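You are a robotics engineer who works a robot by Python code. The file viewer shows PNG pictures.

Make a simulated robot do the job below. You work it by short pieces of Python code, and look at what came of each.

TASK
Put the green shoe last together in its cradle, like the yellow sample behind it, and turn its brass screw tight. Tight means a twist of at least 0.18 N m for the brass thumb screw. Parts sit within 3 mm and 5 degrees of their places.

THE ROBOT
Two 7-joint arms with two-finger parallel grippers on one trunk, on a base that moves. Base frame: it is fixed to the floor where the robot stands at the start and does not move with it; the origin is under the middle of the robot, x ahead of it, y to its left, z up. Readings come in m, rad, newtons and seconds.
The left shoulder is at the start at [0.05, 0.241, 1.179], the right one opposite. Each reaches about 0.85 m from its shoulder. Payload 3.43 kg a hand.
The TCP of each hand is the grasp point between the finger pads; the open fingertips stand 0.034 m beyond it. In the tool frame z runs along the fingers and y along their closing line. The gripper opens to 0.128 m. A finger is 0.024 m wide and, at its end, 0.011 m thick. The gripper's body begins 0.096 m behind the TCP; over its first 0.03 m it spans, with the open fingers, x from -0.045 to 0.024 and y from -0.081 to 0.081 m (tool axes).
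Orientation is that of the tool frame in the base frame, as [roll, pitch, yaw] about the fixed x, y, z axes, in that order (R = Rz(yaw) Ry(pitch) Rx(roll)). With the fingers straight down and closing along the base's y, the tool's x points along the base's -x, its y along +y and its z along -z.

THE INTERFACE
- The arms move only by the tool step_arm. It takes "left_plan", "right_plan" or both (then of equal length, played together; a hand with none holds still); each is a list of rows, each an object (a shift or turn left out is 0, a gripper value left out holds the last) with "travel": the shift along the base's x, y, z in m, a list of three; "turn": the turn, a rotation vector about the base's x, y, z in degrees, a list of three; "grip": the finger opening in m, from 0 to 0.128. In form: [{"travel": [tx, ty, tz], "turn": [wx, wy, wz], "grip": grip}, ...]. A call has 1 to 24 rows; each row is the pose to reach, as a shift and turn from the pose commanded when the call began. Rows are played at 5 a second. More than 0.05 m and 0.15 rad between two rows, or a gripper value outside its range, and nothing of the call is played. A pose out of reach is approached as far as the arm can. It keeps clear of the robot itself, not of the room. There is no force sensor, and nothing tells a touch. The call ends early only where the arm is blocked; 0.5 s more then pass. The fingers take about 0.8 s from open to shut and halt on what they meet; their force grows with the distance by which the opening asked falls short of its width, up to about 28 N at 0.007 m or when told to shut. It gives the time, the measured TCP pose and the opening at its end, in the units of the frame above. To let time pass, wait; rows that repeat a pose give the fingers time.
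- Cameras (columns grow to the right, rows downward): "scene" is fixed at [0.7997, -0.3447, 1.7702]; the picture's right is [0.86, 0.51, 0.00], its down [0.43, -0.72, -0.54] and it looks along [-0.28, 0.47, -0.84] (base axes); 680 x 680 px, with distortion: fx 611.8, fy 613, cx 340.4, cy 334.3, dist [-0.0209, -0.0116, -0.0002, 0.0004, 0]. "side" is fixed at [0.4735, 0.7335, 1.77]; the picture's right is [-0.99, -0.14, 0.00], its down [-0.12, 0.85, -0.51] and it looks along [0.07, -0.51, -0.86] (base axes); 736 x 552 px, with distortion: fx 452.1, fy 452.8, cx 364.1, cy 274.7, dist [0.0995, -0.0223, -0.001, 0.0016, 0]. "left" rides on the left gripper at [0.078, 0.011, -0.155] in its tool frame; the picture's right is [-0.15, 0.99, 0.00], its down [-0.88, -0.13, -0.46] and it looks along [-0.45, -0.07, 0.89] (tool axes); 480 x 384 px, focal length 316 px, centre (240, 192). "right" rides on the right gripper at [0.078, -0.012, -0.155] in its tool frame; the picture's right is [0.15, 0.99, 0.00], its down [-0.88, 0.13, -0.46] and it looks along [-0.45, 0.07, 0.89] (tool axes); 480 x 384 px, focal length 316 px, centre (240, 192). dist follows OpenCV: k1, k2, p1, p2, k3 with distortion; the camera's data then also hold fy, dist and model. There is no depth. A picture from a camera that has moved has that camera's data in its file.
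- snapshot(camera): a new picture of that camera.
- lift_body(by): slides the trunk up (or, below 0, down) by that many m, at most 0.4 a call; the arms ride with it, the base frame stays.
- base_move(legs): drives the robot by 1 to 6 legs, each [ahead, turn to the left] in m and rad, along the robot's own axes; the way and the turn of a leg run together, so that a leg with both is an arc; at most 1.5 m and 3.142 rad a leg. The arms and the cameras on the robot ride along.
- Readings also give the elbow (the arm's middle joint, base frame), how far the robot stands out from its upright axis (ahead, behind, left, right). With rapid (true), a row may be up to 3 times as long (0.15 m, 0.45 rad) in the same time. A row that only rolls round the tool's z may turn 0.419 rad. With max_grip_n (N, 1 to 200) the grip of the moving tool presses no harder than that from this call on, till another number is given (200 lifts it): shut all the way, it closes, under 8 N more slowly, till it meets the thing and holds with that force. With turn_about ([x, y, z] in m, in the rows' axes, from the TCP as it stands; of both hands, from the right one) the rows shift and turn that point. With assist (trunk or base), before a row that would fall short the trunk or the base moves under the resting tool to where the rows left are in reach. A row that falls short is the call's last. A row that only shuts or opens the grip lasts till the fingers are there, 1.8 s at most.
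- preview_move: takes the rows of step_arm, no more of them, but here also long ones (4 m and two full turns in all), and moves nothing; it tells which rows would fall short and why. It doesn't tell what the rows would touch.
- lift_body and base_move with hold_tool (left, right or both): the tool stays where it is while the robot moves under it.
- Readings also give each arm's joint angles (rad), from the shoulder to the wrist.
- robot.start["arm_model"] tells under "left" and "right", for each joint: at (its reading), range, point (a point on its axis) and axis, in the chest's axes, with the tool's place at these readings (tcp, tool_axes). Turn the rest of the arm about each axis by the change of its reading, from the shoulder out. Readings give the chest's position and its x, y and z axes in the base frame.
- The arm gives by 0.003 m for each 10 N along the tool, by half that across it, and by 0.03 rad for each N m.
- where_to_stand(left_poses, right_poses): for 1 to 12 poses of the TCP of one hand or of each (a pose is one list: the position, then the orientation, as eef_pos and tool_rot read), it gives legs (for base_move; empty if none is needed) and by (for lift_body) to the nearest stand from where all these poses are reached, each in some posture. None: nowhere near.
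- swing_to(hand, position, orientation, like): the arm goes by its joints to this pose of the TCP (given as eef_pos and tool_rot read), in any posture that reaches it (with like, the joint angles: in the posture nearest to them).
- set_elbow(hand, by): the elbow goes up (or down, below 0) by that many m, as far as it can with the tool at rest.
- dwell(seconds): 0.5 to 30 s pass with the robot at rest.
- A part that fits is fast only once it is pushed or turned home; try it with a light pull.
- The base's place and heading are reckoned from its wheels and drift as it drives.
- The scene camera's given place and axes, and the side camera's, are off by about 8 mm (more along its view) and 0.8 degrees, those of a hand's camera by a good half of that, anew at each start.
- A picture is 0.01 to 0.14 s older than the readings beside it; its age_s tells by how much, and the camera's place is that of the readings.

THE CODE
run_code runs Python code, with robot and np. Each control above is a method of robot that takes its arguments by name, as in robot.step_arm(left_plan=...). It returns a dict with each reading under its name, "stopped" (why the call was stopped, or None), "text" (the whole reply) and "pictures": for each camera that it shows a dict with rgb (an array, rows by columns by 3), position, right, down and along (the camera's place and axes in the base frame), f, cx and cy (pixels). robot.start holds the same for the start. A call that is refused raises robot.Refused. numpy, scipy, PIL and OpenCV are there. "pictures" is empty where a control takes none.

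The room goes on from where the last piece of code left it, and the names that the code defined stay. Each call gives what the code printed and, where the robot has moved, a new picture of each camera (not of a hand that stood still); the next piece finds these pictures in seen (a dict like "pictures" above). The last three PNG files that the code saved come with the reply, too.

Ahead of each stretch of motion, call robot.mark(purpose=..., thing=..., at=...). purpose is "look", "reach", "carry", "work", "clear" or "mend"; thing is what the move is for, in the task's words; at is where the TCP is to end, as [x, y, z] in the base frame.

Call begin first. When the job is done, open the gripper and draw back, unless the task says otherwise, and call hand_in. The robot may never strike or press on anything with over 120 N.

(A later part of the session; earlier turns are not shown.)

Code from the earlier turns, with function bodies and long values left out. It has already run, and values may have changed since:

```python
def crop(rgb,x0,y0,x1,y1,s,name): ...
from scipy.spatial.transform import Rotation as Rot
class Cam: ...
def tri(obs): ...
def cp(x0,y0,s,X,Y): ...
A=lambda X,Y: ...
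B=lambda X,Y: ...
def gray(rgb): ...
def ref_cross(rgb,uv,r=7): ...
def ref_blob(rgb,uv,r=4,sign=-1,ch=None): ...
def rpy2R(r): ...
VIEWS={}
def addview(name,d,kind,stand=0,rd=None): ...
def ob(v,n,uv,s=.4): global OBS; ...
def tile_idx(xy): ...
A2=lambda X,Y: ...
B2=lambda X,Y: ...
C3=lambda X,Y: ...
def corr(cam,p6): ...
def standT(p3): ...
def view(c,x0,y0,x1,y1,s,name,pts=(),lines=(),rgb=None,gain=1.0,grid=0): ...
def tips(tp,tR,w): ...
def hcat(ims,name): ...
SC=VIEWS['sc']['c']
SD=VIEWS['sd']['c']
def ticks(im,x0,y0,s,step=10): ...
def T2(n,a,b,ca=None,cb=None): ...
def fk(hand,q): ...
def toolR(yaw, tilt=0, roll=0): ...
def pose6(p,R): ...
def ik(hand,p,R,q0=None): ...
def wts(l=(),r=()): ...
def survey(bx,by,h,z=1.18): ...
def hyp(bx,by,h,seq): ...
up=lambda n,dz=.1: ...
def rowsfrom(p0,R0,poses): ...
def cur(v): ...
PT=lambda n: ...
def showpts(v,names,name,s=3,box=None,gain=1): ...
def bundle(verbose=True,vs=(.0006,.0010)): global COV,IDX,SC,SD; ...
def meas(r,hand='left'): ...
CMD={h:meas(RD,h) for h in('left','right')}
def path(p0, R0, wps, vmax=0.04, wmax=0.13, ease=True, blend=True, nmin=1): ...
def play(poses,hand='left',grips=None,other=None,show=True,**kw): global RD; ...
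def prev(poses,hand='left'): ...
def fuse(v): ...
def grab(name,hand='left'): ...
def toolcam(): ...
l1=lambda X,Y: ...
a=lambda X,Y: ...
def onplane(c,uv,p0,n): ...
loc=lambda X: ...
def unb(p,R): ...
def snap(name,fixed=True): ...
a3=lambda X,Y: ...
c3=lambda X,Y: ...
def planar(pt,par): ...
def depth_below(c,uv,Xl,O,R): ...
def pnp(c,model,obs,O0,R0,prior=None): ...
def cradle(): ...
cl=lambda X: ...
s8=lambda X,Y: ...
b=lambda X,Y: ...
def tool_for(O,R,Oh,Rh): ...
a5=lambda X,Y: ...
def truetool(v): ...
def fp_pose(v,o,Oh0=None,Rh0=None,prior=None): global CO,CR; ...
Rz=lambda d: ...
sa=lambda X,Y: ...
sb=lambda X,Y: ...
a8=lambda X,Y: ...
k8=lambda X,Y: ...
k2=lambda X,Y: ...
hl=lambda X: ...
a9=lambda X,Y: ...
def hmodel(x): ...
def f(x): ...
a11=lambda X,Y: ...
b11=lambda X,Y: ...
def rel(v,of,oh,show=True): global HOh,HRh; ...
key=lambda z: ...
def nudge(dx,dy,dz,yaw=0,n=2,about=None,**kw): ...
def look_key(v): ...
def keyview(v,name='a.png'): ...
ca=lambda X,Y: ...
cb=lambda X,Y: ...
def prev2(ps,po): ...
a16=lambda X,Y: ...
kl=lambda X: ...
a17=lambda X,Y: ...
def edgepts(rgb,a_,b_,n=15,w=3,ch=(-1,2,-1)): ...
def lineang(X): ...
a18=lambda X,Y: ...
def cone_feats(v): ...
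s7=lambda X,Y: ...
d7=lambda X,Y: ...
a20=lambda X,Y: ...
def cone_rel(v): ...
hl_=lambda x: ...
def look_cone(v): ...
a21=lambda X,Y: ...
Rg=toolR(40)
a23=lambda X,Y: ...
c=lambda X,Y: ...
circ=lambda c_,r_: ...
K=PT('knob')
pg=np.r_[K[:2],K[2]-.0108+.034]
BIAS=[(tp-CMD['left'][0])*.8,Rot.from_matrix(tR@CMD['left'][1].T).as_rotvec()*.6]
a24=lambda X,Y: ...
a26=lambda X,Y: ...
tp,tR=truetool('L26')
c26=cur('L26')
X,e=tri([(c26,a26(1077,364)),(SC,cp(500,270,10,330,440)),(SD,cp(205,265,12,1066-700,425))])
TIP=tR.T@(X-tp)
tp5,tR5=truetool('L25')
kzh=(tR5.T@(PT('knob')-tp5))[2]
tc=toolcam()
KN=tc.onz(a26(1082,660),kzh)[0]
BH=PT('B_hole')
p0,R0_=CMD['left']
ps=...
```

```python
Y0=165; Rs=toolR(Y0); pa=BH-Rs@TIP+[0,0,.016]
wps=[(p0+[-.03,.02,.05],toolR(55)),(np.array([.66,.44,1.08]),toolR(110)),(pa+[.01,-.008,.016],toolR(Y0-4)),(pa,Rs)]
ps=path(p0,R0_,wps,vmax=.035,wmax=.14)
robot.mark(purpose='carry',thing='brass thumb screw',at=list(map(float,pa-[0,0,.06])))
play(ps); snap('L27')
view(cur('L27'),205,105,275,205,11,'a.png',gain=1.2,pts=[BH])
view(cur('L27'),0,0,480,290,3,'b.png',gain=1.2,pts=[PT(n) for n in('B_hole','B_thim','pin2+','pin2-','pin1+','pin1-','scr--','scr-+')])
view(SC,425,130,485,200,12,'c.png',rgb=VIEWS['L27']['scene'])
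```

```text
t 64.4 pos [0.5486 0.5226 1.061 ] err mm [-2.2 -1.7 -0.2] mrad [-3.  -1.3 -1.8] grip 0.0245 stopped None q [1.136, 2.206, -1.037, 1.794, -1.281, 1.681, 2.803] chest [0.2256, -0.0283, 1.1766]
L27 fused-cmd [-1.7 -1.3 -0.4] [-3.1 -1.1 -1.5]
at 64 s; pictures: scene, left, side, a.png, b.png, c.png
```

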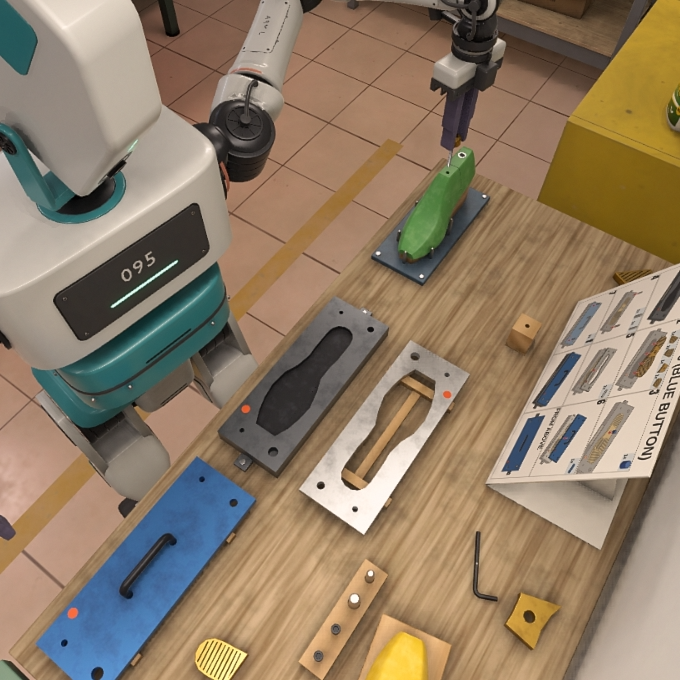

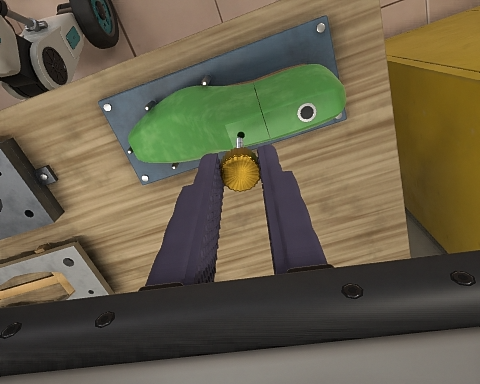

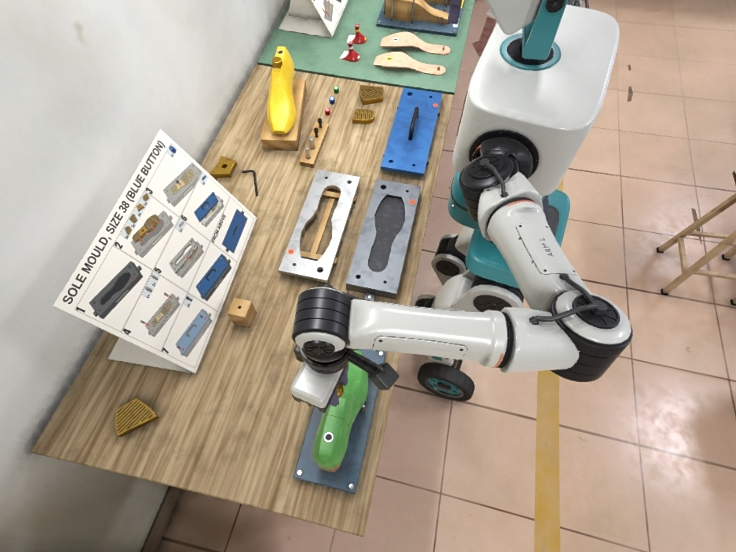

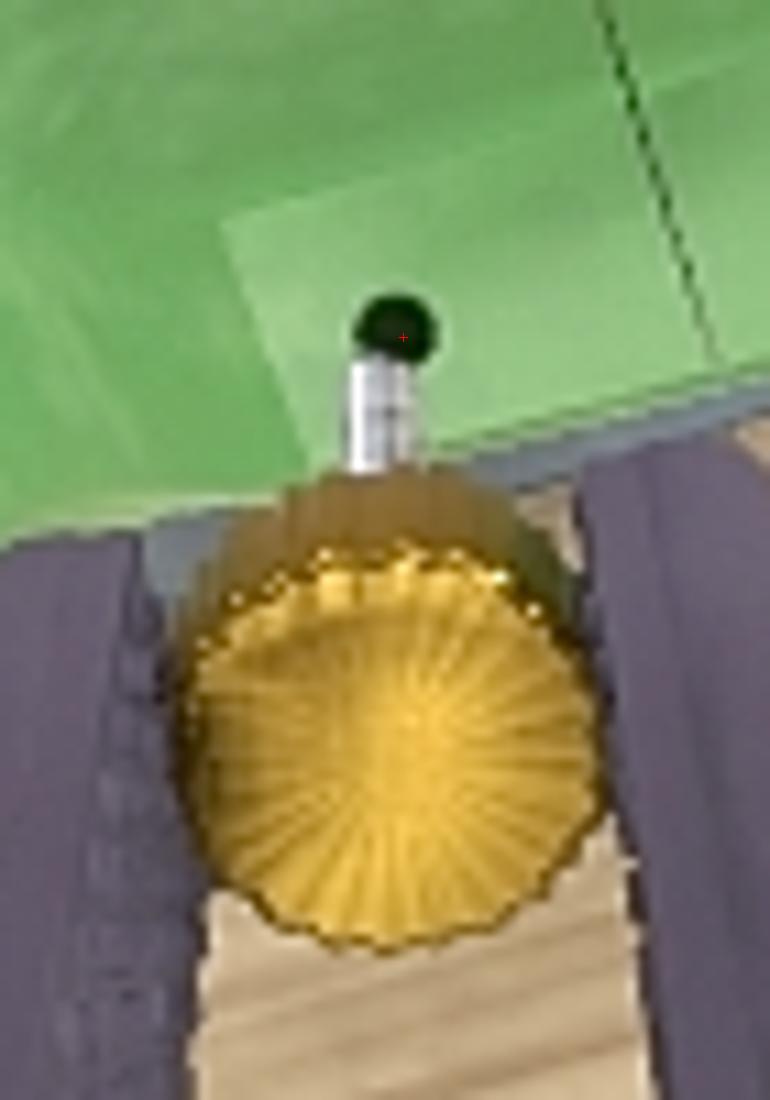

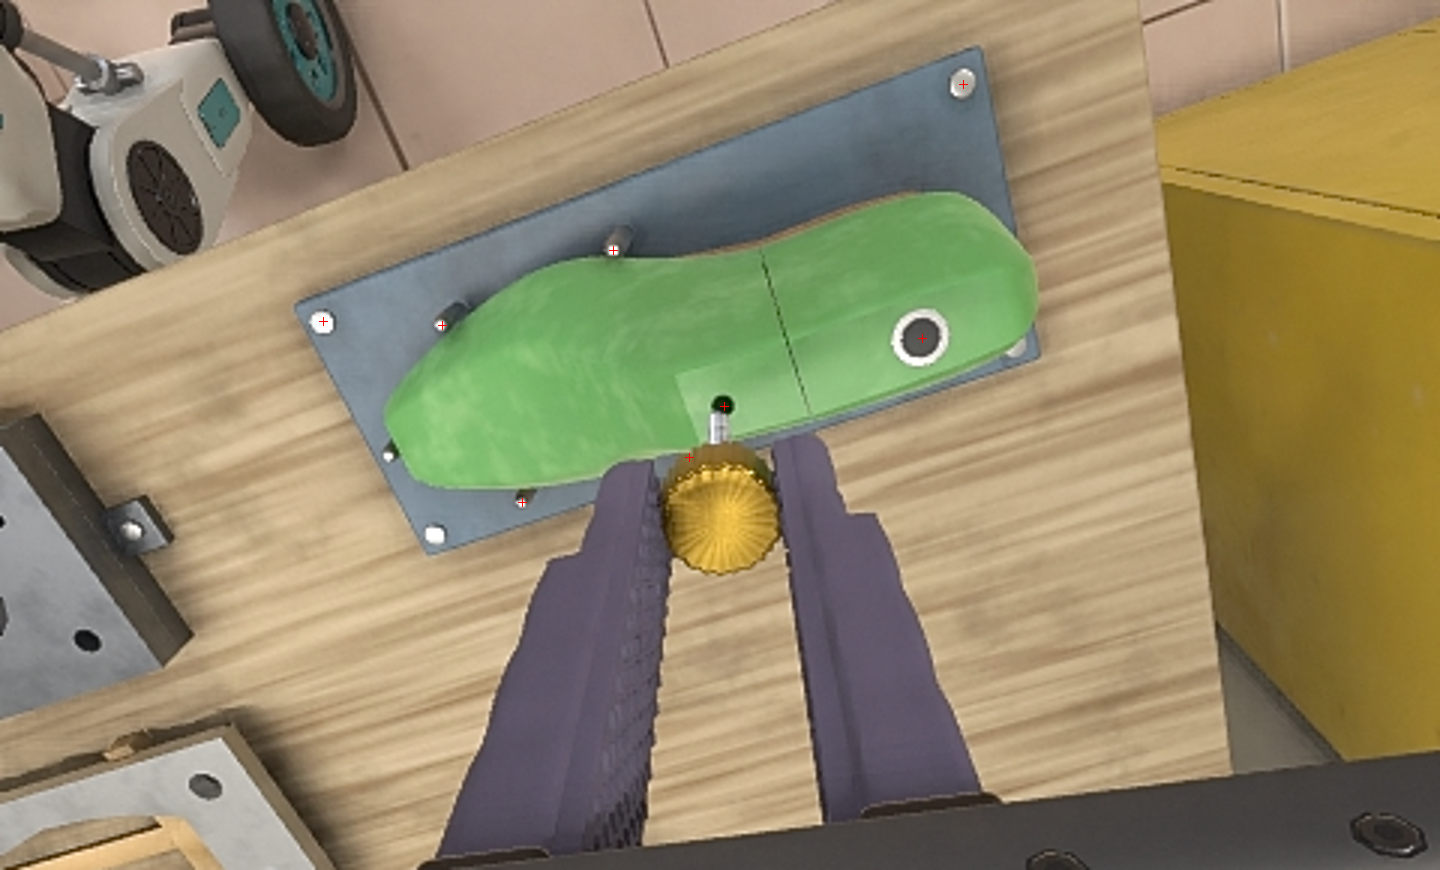

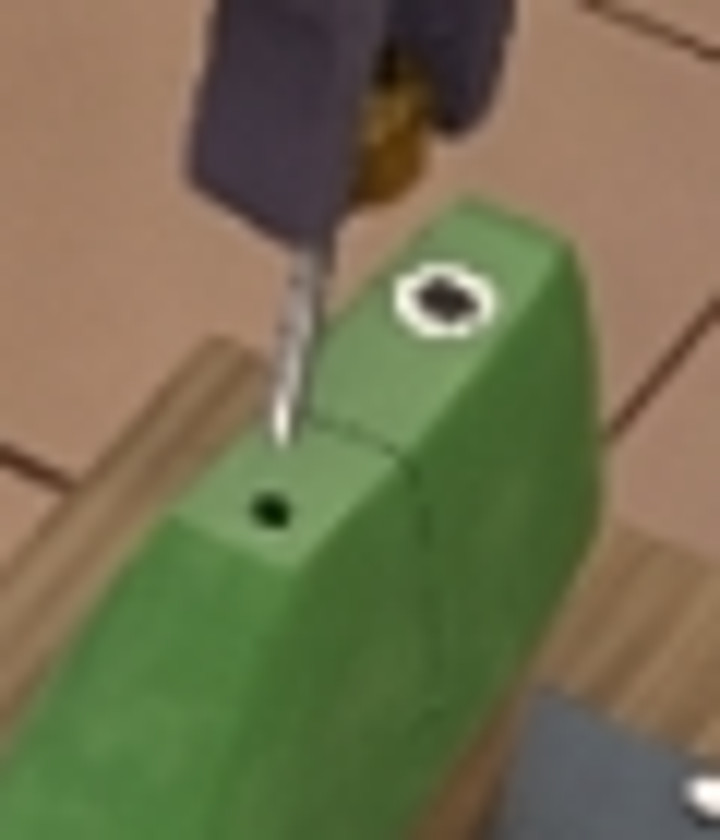

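```python
a27=lambda X,Y:cp(205,105,11,X,Y); c27=cur('L27')
ob('L27','B_hole',a27(395,331),.25); ob('L27','B_thim',ref_blob(c27.rgb,C3(920,338),8.5),.25)
for n,uv in {'pin2-':(613,250),'pin1-':(441,325),'pin1+':(522,502),'pin_toe':(388,455),'scr--':(322,322),'scr-+':(962,83),'scr+-':(435,535)}.items(): ob('L27',n,C3(*uv),.35)
pts=bundle(); CO,CR=cradle(); BH=PT('B_hole'); print(BH,PT('B_thim'))
tc=toolcam(); print('tip px now vs before',a27(383,381),a26(1077,364))
TIP=tc.onz(a26(1080,364),TIP[2])[0]; KN=tc.onz(a26(1082,660),kzh)[0]; print(TIP,KN)
def tiprel(v,hole_uv=None):
    tp,tR=truetool(v); T=tp+tR@TIP; H=BH if hole_uv is None else cur(v).onz(hole_uv,BH[2])[0]
    ax=tR@(TIP-KN); print('tip-hole mm',np.round((T-H)*1e3,2),'lean deg',np.degrees(ax[:2]/-ax[2])); return T,H
T,H=tiprel('L27',a27(395,331))
print('scene: tip',SC.proj(T),cp(425,130,12,284,432),'hole',SC.proj(BH),cp(425,130,12,269,510))
```

```text
scene [ 1.6  8.4 -0.2] [-0.44  1.04  0.69] +- [1.3 0.9 1.1] [0.02 0.05 0.07]
side [ 0.5  3.4 11.6] [ 0.01 -0.23 -0.04] +- [1.2 1.1 1.1] [0.05 0.05 0.07]
left [ 0.8 -0.4 -3.2] [-0.24 -0.18  0.53] +- [0.3 0.4 0.6] [0.06 0.05 0.05]
right [ 1.9  2.6 -4.5] [-0.42 -0.39 -0.08] +- [0.8 0.9 0.9] [0.08 0.07 0.07]
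stand [-0.0027  0.0017  0.0014] cost 90.72612017425774 320
   L0 [ 0.2 -0.4  0.   0.1  0.6  0.8]
   R0 [-0.3  0.3 -0.2 -0.6 -0.2 -0.6]
   L1 [-0.   0.1  0.  -0.1 -0.1 -0.1]
   R1 [ 0.3 -0.2  0.1  0.4  0.1  0.5]
   L2 [-0.2  0.   0.1  0.4  0.1 -0.6]
   L3 [-0.2 -0.4  0.7 -0.2 -0.5  0.2]
   L5 [-0.4 -0.2  0.2  0.1 -0.  -0.3]
   L6 [ 0.1 -0.1 -0.4 -0.2  0.   0.1]
   L7 [-0.6  0.1 -0.1 -0.4 -0.  -0.4]
   L8 [ 0.1 -0.2 -0.1  0.3  0.3  0. ]
   L9 [ 0.6  0.1  0.1 -0.1  0.1 -0.2]
   L11 [ 0.  -0.2 -0.4  0.2 -0.2  0.3]
   L15 [-0.3 -0.2 -0.6  0.3 -0.3  0.1]
   L16 [-0.1  0.1 -0.2  0.  -0.1  0.2]
   L17 [ 0.7  0.   0.1 -0.   0.3 -0. ]
   L20 [-1.4 -0.2  0.6 -0.1 -0.5 -0.4]
   L21 [ 0.4  0.4 -0.4 -0.4  0.2 -0.1]
   L22 [ 0.6 -0.4 -0.4  0.2  0.   0.1]
   L23 [-0.2 -0.  -0.   0.  -0.2  0. ]
   L24 [-0.2  0.2  0.  -0.1 -0.1 -0.1]
   L26 [ 0.   0.   0.1 -0.   0.1 -0.1]
   L27 [ 0.3  0.3 -0.   0.1  0.   0.6]
[0.5505 0.5232 0.954 ] [0.555  0.5813 0.9547]
tip px now vs before (239.36363636363637, 139.1818181818182) (239.22222222222223, 140.0)
[-0.0003 -0.0002  0.0912] [ 0.0004 -0.      0.0233]
tip-hole mm [-0.63 -0.54 15.75] lean deg [ 0.613  -0.4832]
scene: tip [[447.8913 165.815 ]] (448.2083333333333, 165.54166666666666) hole [[447.1224 172.1443]] (446.9583333333333, 172.04166666666666)
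at 64 s; pictures: none, as the robot has not moved
```

```python
p0,R0_=CMD['left']
dR=Rot.from_rotvec(np.radians([.35,.45,0])).as_matrix(); R1_=dR@R0_
d=np.array([.0006,.0005,-.0137])+R0_@TIP-R1_@TIP
play(path(p0,R0_,[(p0+d,R1_)],nmin=3,ease=False))
def look_tip(v):
    snap(v); c_=cur(v)
    view(c_,220,118,260,158,24,'a.png',gain=1.2)
    hcat([view(SC,425,130,485,200,12,None,rgb=VIEWS[v]['scene']),view(c_,200,90,330,200,7,None,gain=1.2)],'b.png')
look_tip('L28')
```

```text
t 65.3 pos [0.5521 0.5234 1.0473] err mm [-0.  -0.8 -0.2] mrad [-1.3 -4.   0.2] grip 0.0245 stopped None q [1.133, 2.199, -1.075, 1.81, -1.299, 1.642, 2.813] chest [0.2257, -0.0281, 1.1766]
L28 fused-cmd [-0.6 -1.4 -0.8] [-1.9 -3.8 -0.2]
at 65 s; pictures: scene, left, side, a.png, b.png
```

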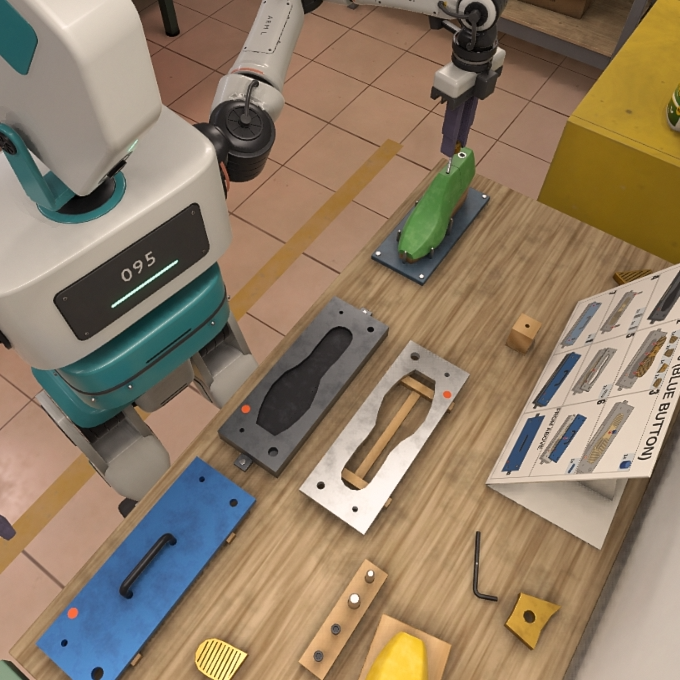

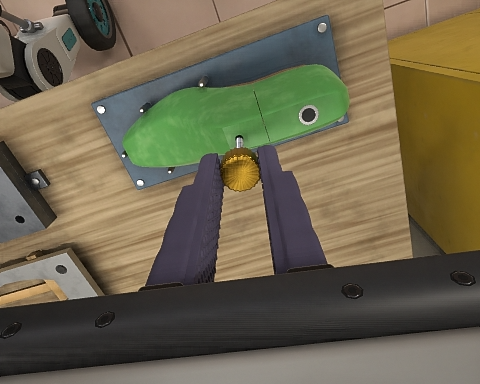

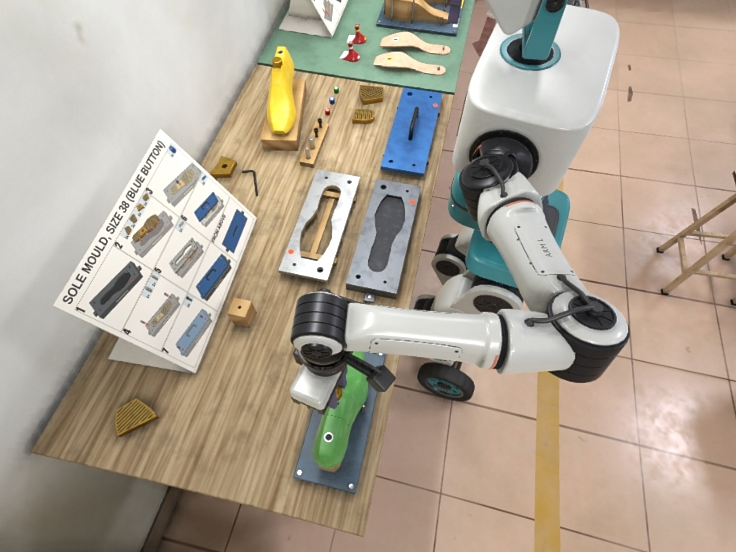

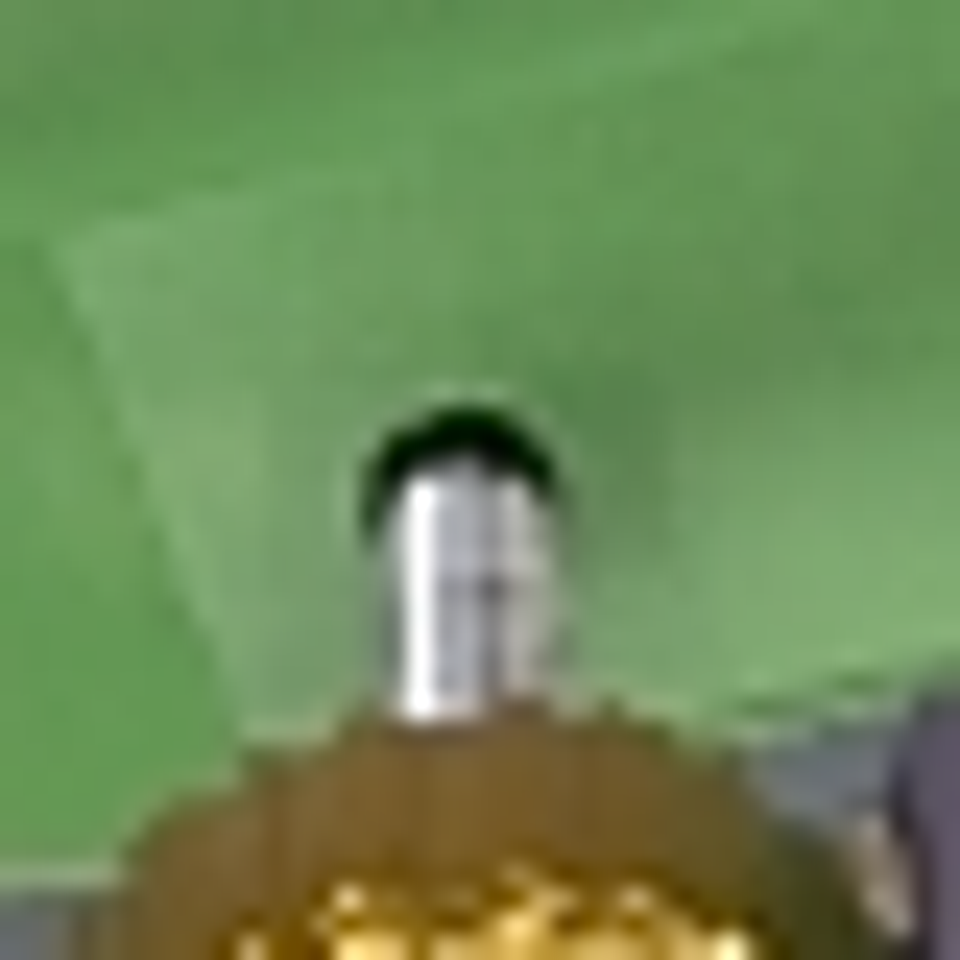

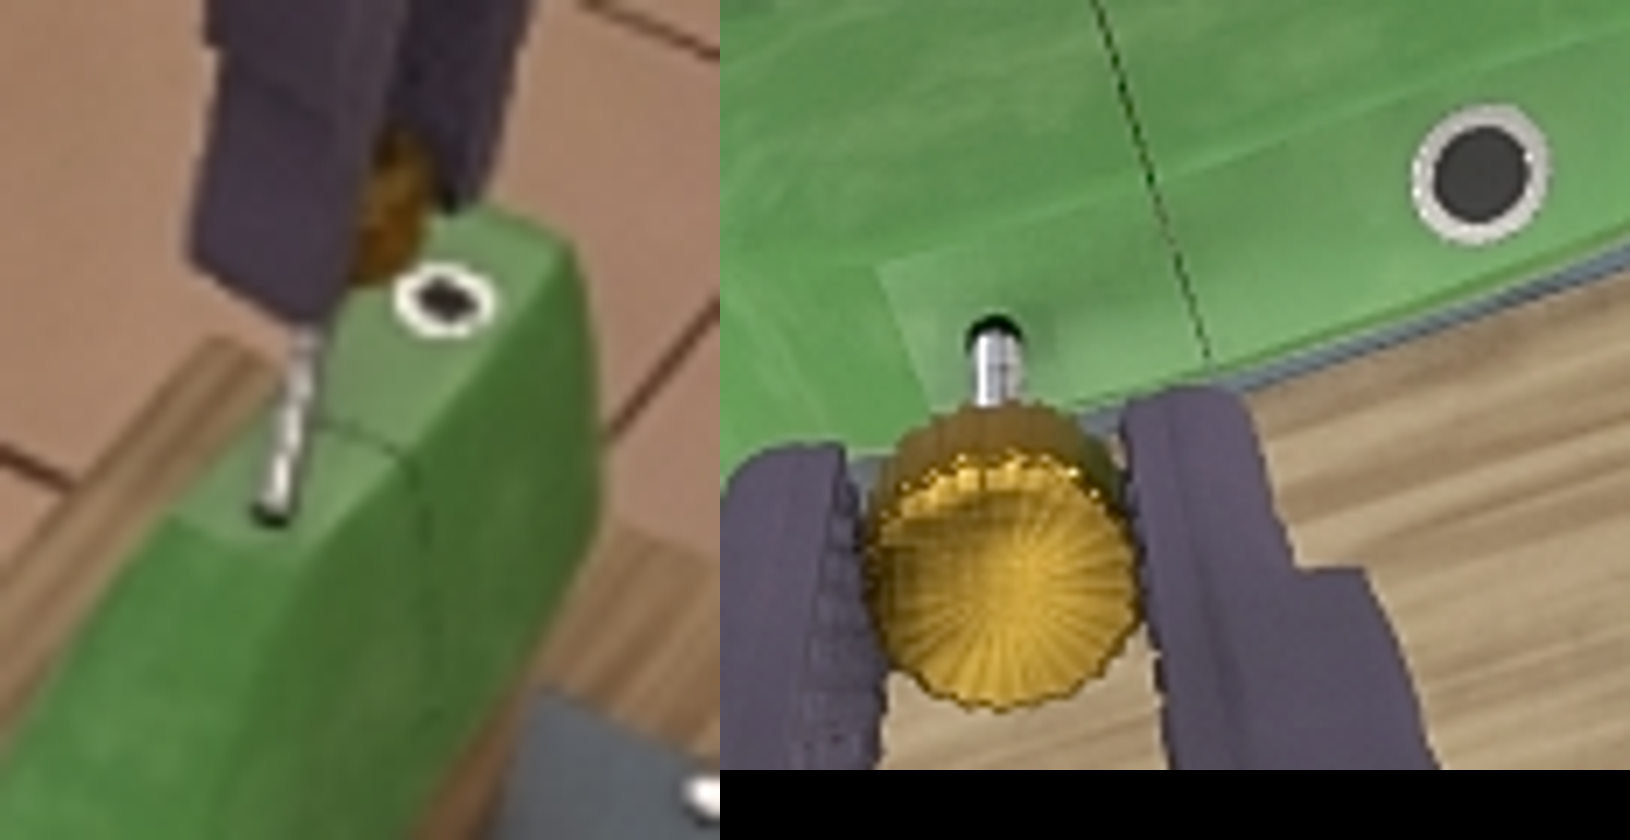

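```python
c28=cur('L28'); th=ref_blob(c28.rgb,cp(200,90,7,1481-720,174),8.5)
hb=c28.onz(th,PT('B_thim')[2])[0]-PT('B_thim')+BH; print('hole via thimble',c28.proj(hb),'direct',cp(220,118,24,463,499))
T,H=tiprel('L28',c28.proj(hb)[0]); T,H=tiprel('L28',cp(220,118,24,463,499))
```

```text
hole via thimble [[238.8033 138.2775]] direct (238.8125, 138.3125)
tip-hole mm [1.16 0.15 1.47] lean deg [ 0.3207 -0.0811]
tip-hole mm [1.13 0.16 1.47] lean deg [ 0.3207 -0.0811]
at 65 s; pictures: none, as the robot has not moved
```

```python
p0,R0_=CMD['left']
play([(p0+np.array(d)*1e-3,R0_) for d in([-.9,-.15,-.3],[-.9,-.15,-2],[-.9,-.15,-5],[-.9,-.15,-8.5])])
look_tip('L29')
```

```text
t 66.5 pos [0.5499 0.5232 1.0388] err mm [-1.3 -0.9 -0.2] mrad [-1.3 -4.   0.2] grip 0.0245 stopped None q [1.136, 2.204, -1.103, 1.82, -1.306, 1.616, 2.812] chest [0.2256, -0.0283, 1.1766]
L29 fused-cmd [-0.2 -1.   0. ] [-0.9 -3.8 -0.2]
at 67 s; pictures: scene, left, side, a.png, b.png
```

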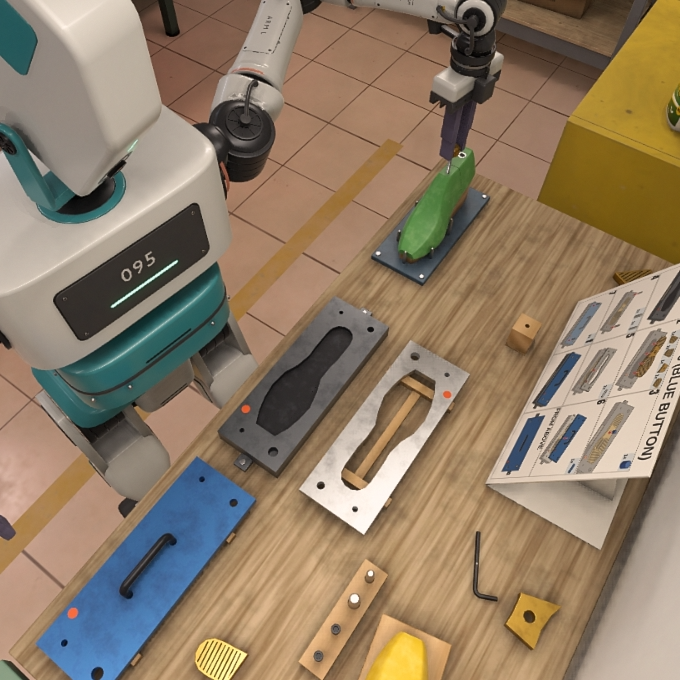

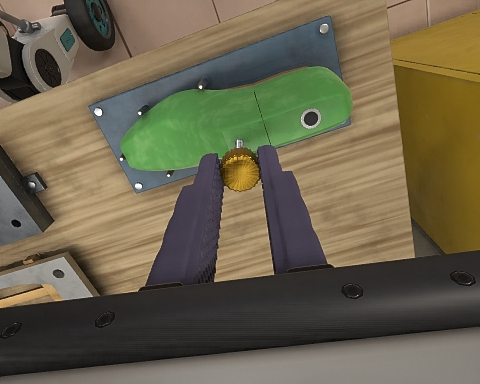

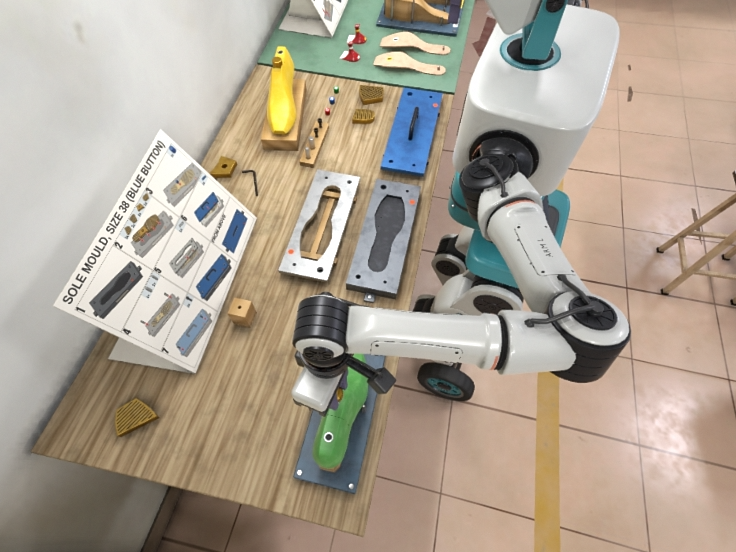

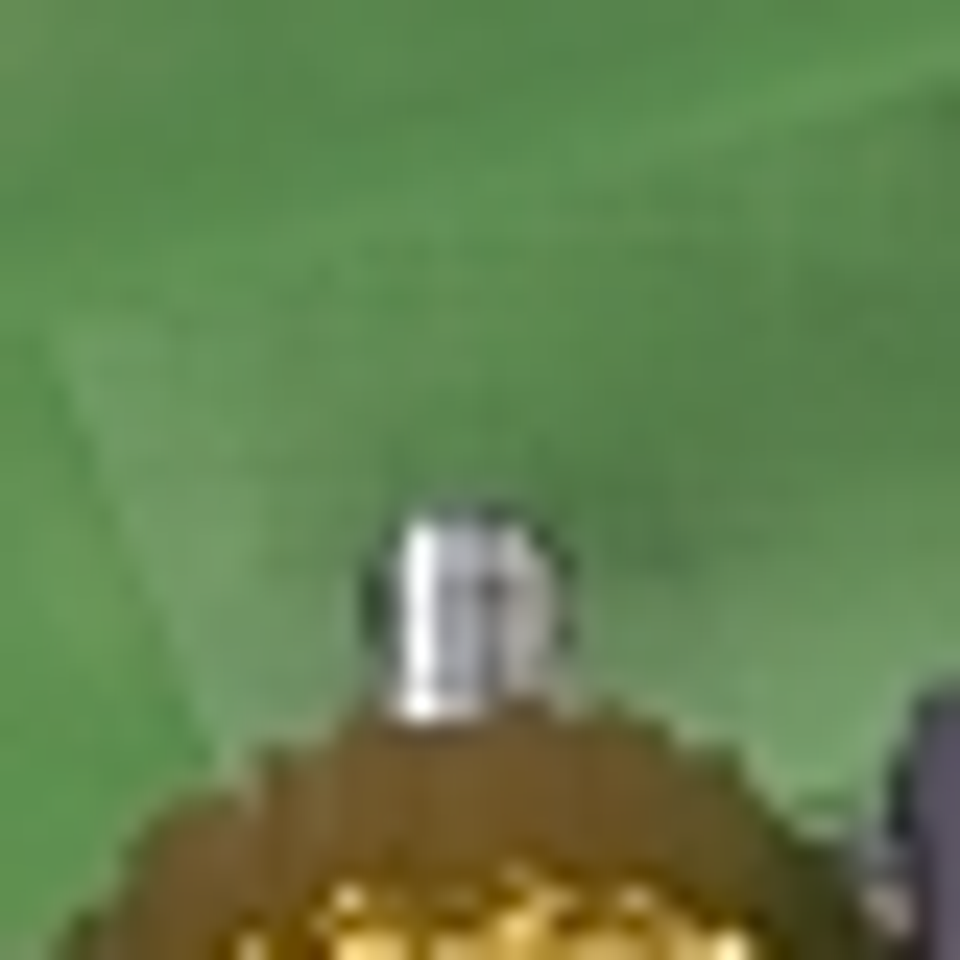

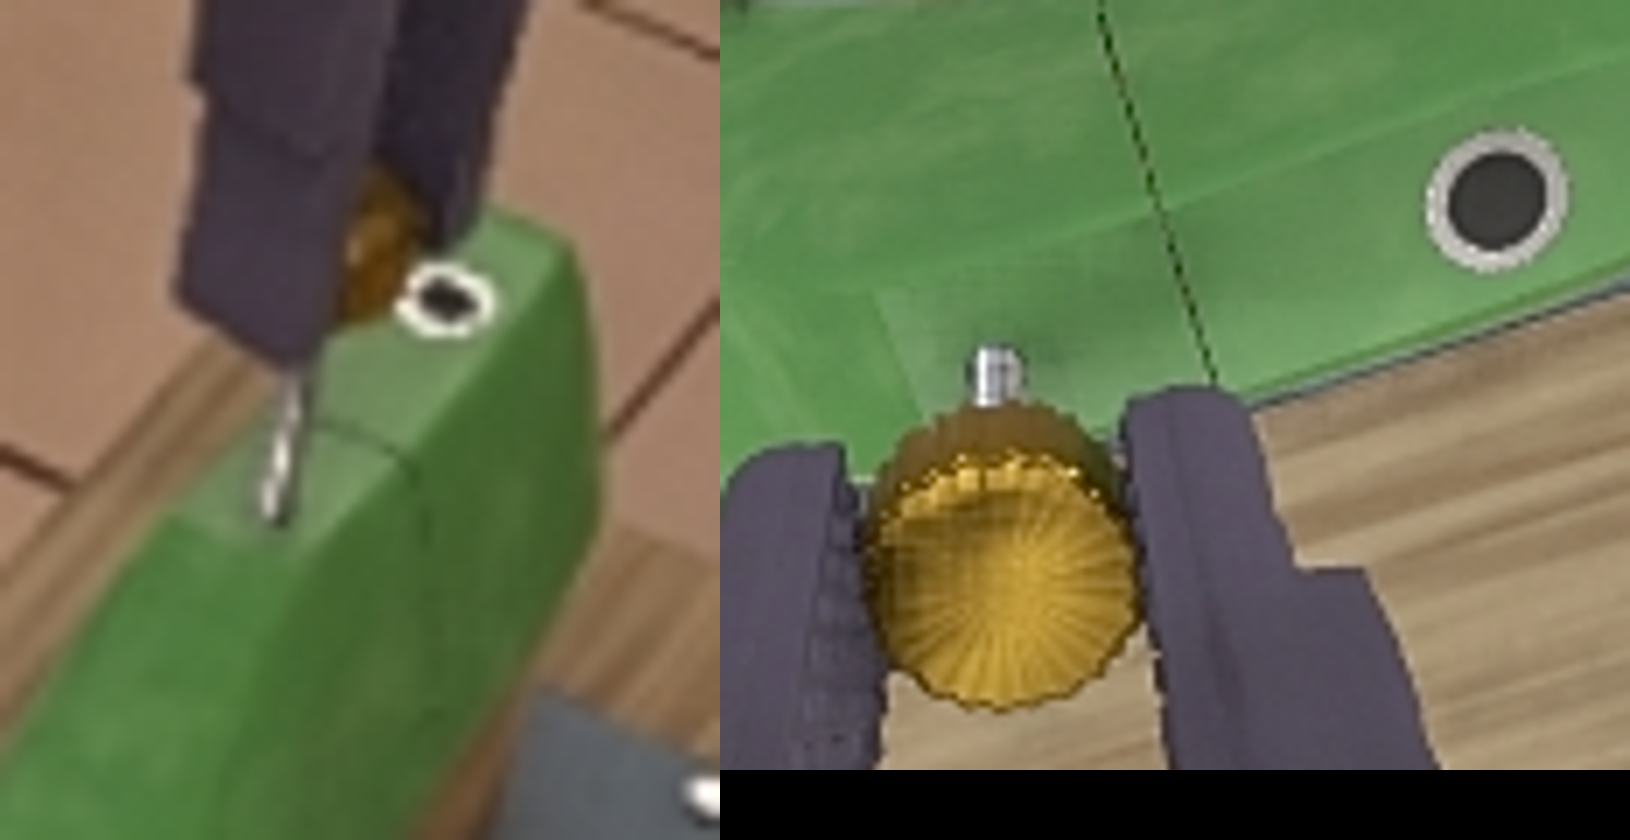

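```python
p0,R0_=CMD['left']
play(path(p0,R0_,[(p0+[-.0003,0,-.041],R0_)],vmax=.007))
def look_knob(v):
    snap(v); c_=cur(v)
    view(c_,190,110,330,230,8,'a.png',gain=1.2)
    hcat([view(SC,420,135,485,205,12,None,rgb=VIEWS[v]['scene']),view(SD,305,380,365,450,11,None,rgb=VIEWS[v]['side'])],'b.png')
    tp,tR=truetool(v); print('knob bottom above last top mm',round(((tp+tR@KN)[2]-.013-BH[2])*1e3,1))
look_knob('L30')
```

```text
t 68.2 pos [0.5499 0.5242 0.9986] err mm [-1.   0.1  0.6] mrad [-0.9 -6.1  0.2] grip 0.0245 stopped None q [1.138, 2.204, -1.227, 1.854, -1.339, 1.492, 2.815] chest [0.2252, -0.0286, 1.1767]
L30 fused-cmd [ 0.2 -0.7  0.6] [-0.4 -5.2  0.3]
knob bottom above last top mm 8.3
at 68 s; pictures: scene, left, side, a.png, b.png
```

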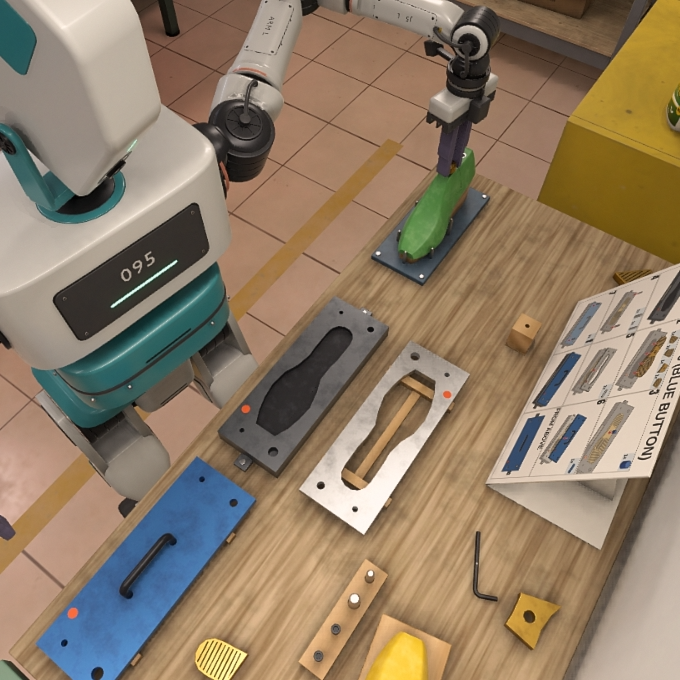

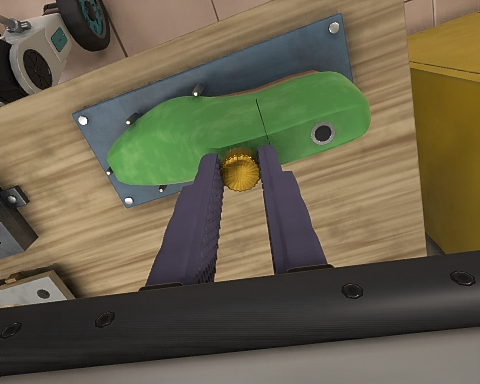

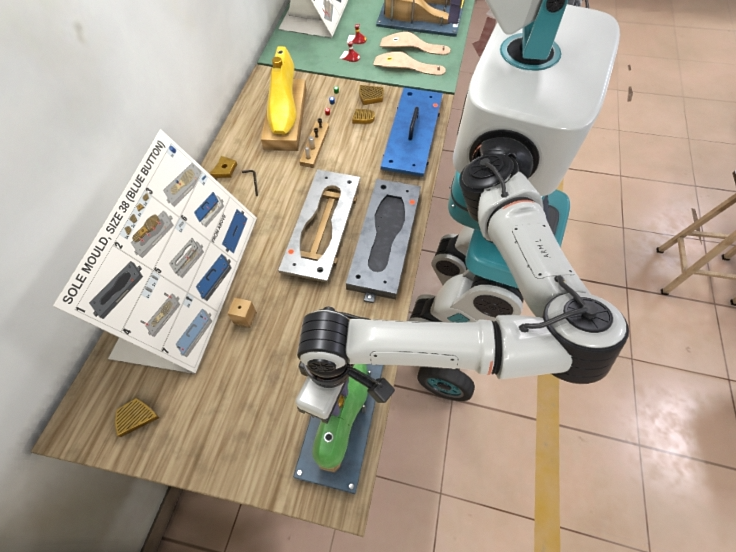

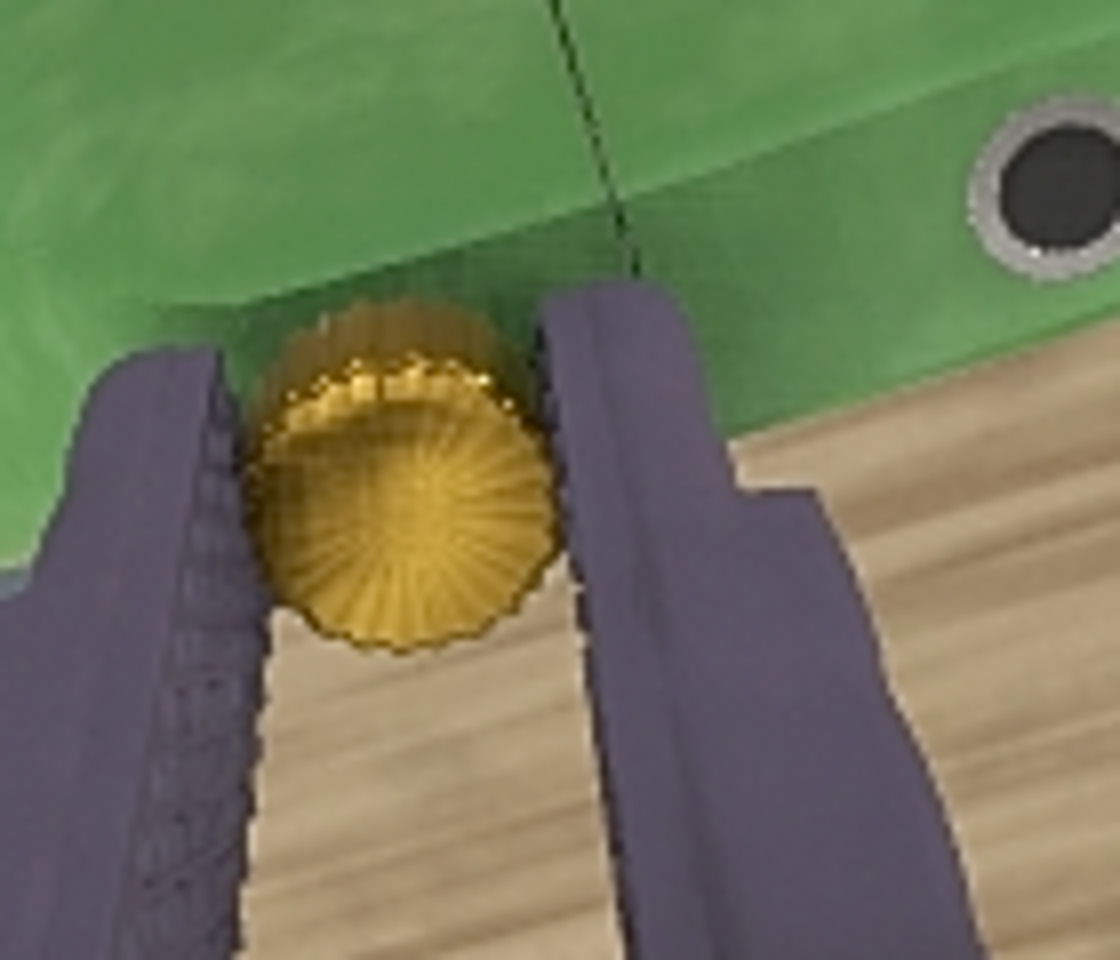

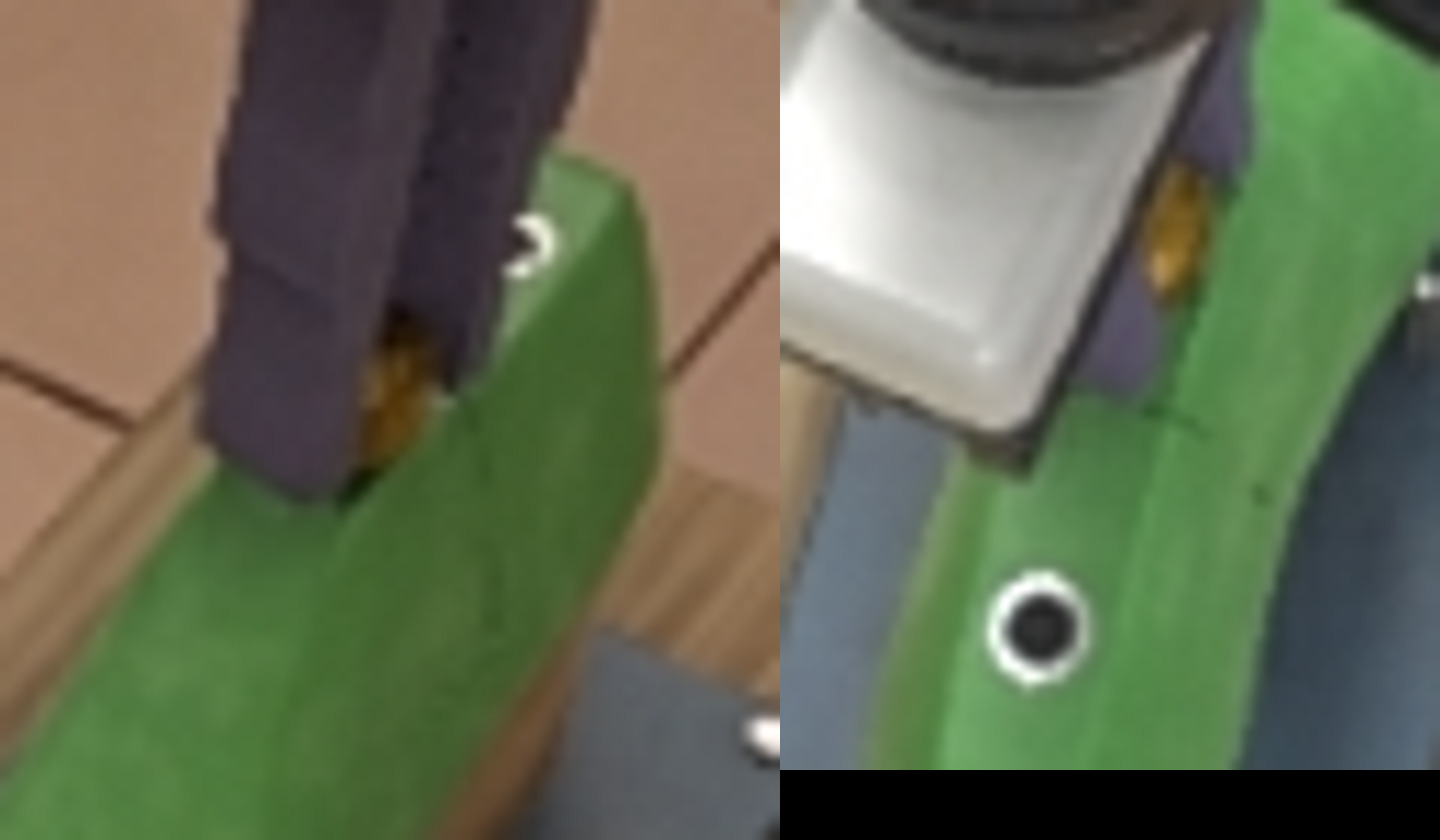

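```python
p0,R0_=CMD['left']
play(path(p0,R0_,[(p0+[0,0,-.005],R0_)],nmin=3,ease=False))
look_knob('L31')
def thim_tool(v):
    c_=cur(v); uv=ref_blob(c_.rgb,c_.proj(PT('B_thim'))[0],11); tc=toolcam(); d=tc.ray(uv)[0]
    L=np.linalg.norm((PT('B_thim')-BH)[:2]); zs=np.linspace(.02,.1,801); Q=tc.p+d*((zs-tc.p[2])/d[2])[:,None]
    e=np.abs(np.linalg.norm(Q[:,:2]-KN[:2],axis=1)-L); return np.round(uv,2),round(zs[e.argmin()]*1e3,1)
for v in('L29','L30','L31'): print(v,thim_tool(v))
```

```text
t 69.0 pos [0.5498 0.5242 0.9985] err mm [-1.1  0.1  5.5] mrad [ 0.1 -6.4  1.2] grip 0.0245 stopped None q [1.138, 2.204, -1.23, 1.852, -1.339, 1.489, 2.813] chest [0.2254, -0.0286, 1.1772]
L31 fused-cmd [ 0.  -0.6  5.6] [ 0.4 -6.1  1.2]
knob bottom above last top mm 8.2
L29 (array([310.45, 118.02]), np.float64(88.6))
L30 (array([322.57, 132.9 ]), np.float64(47.9))
L31 (array([322.62, 133.05]), np.float64(47.8))
at 69 s; pictures: scene, side, a.png, b.png
```

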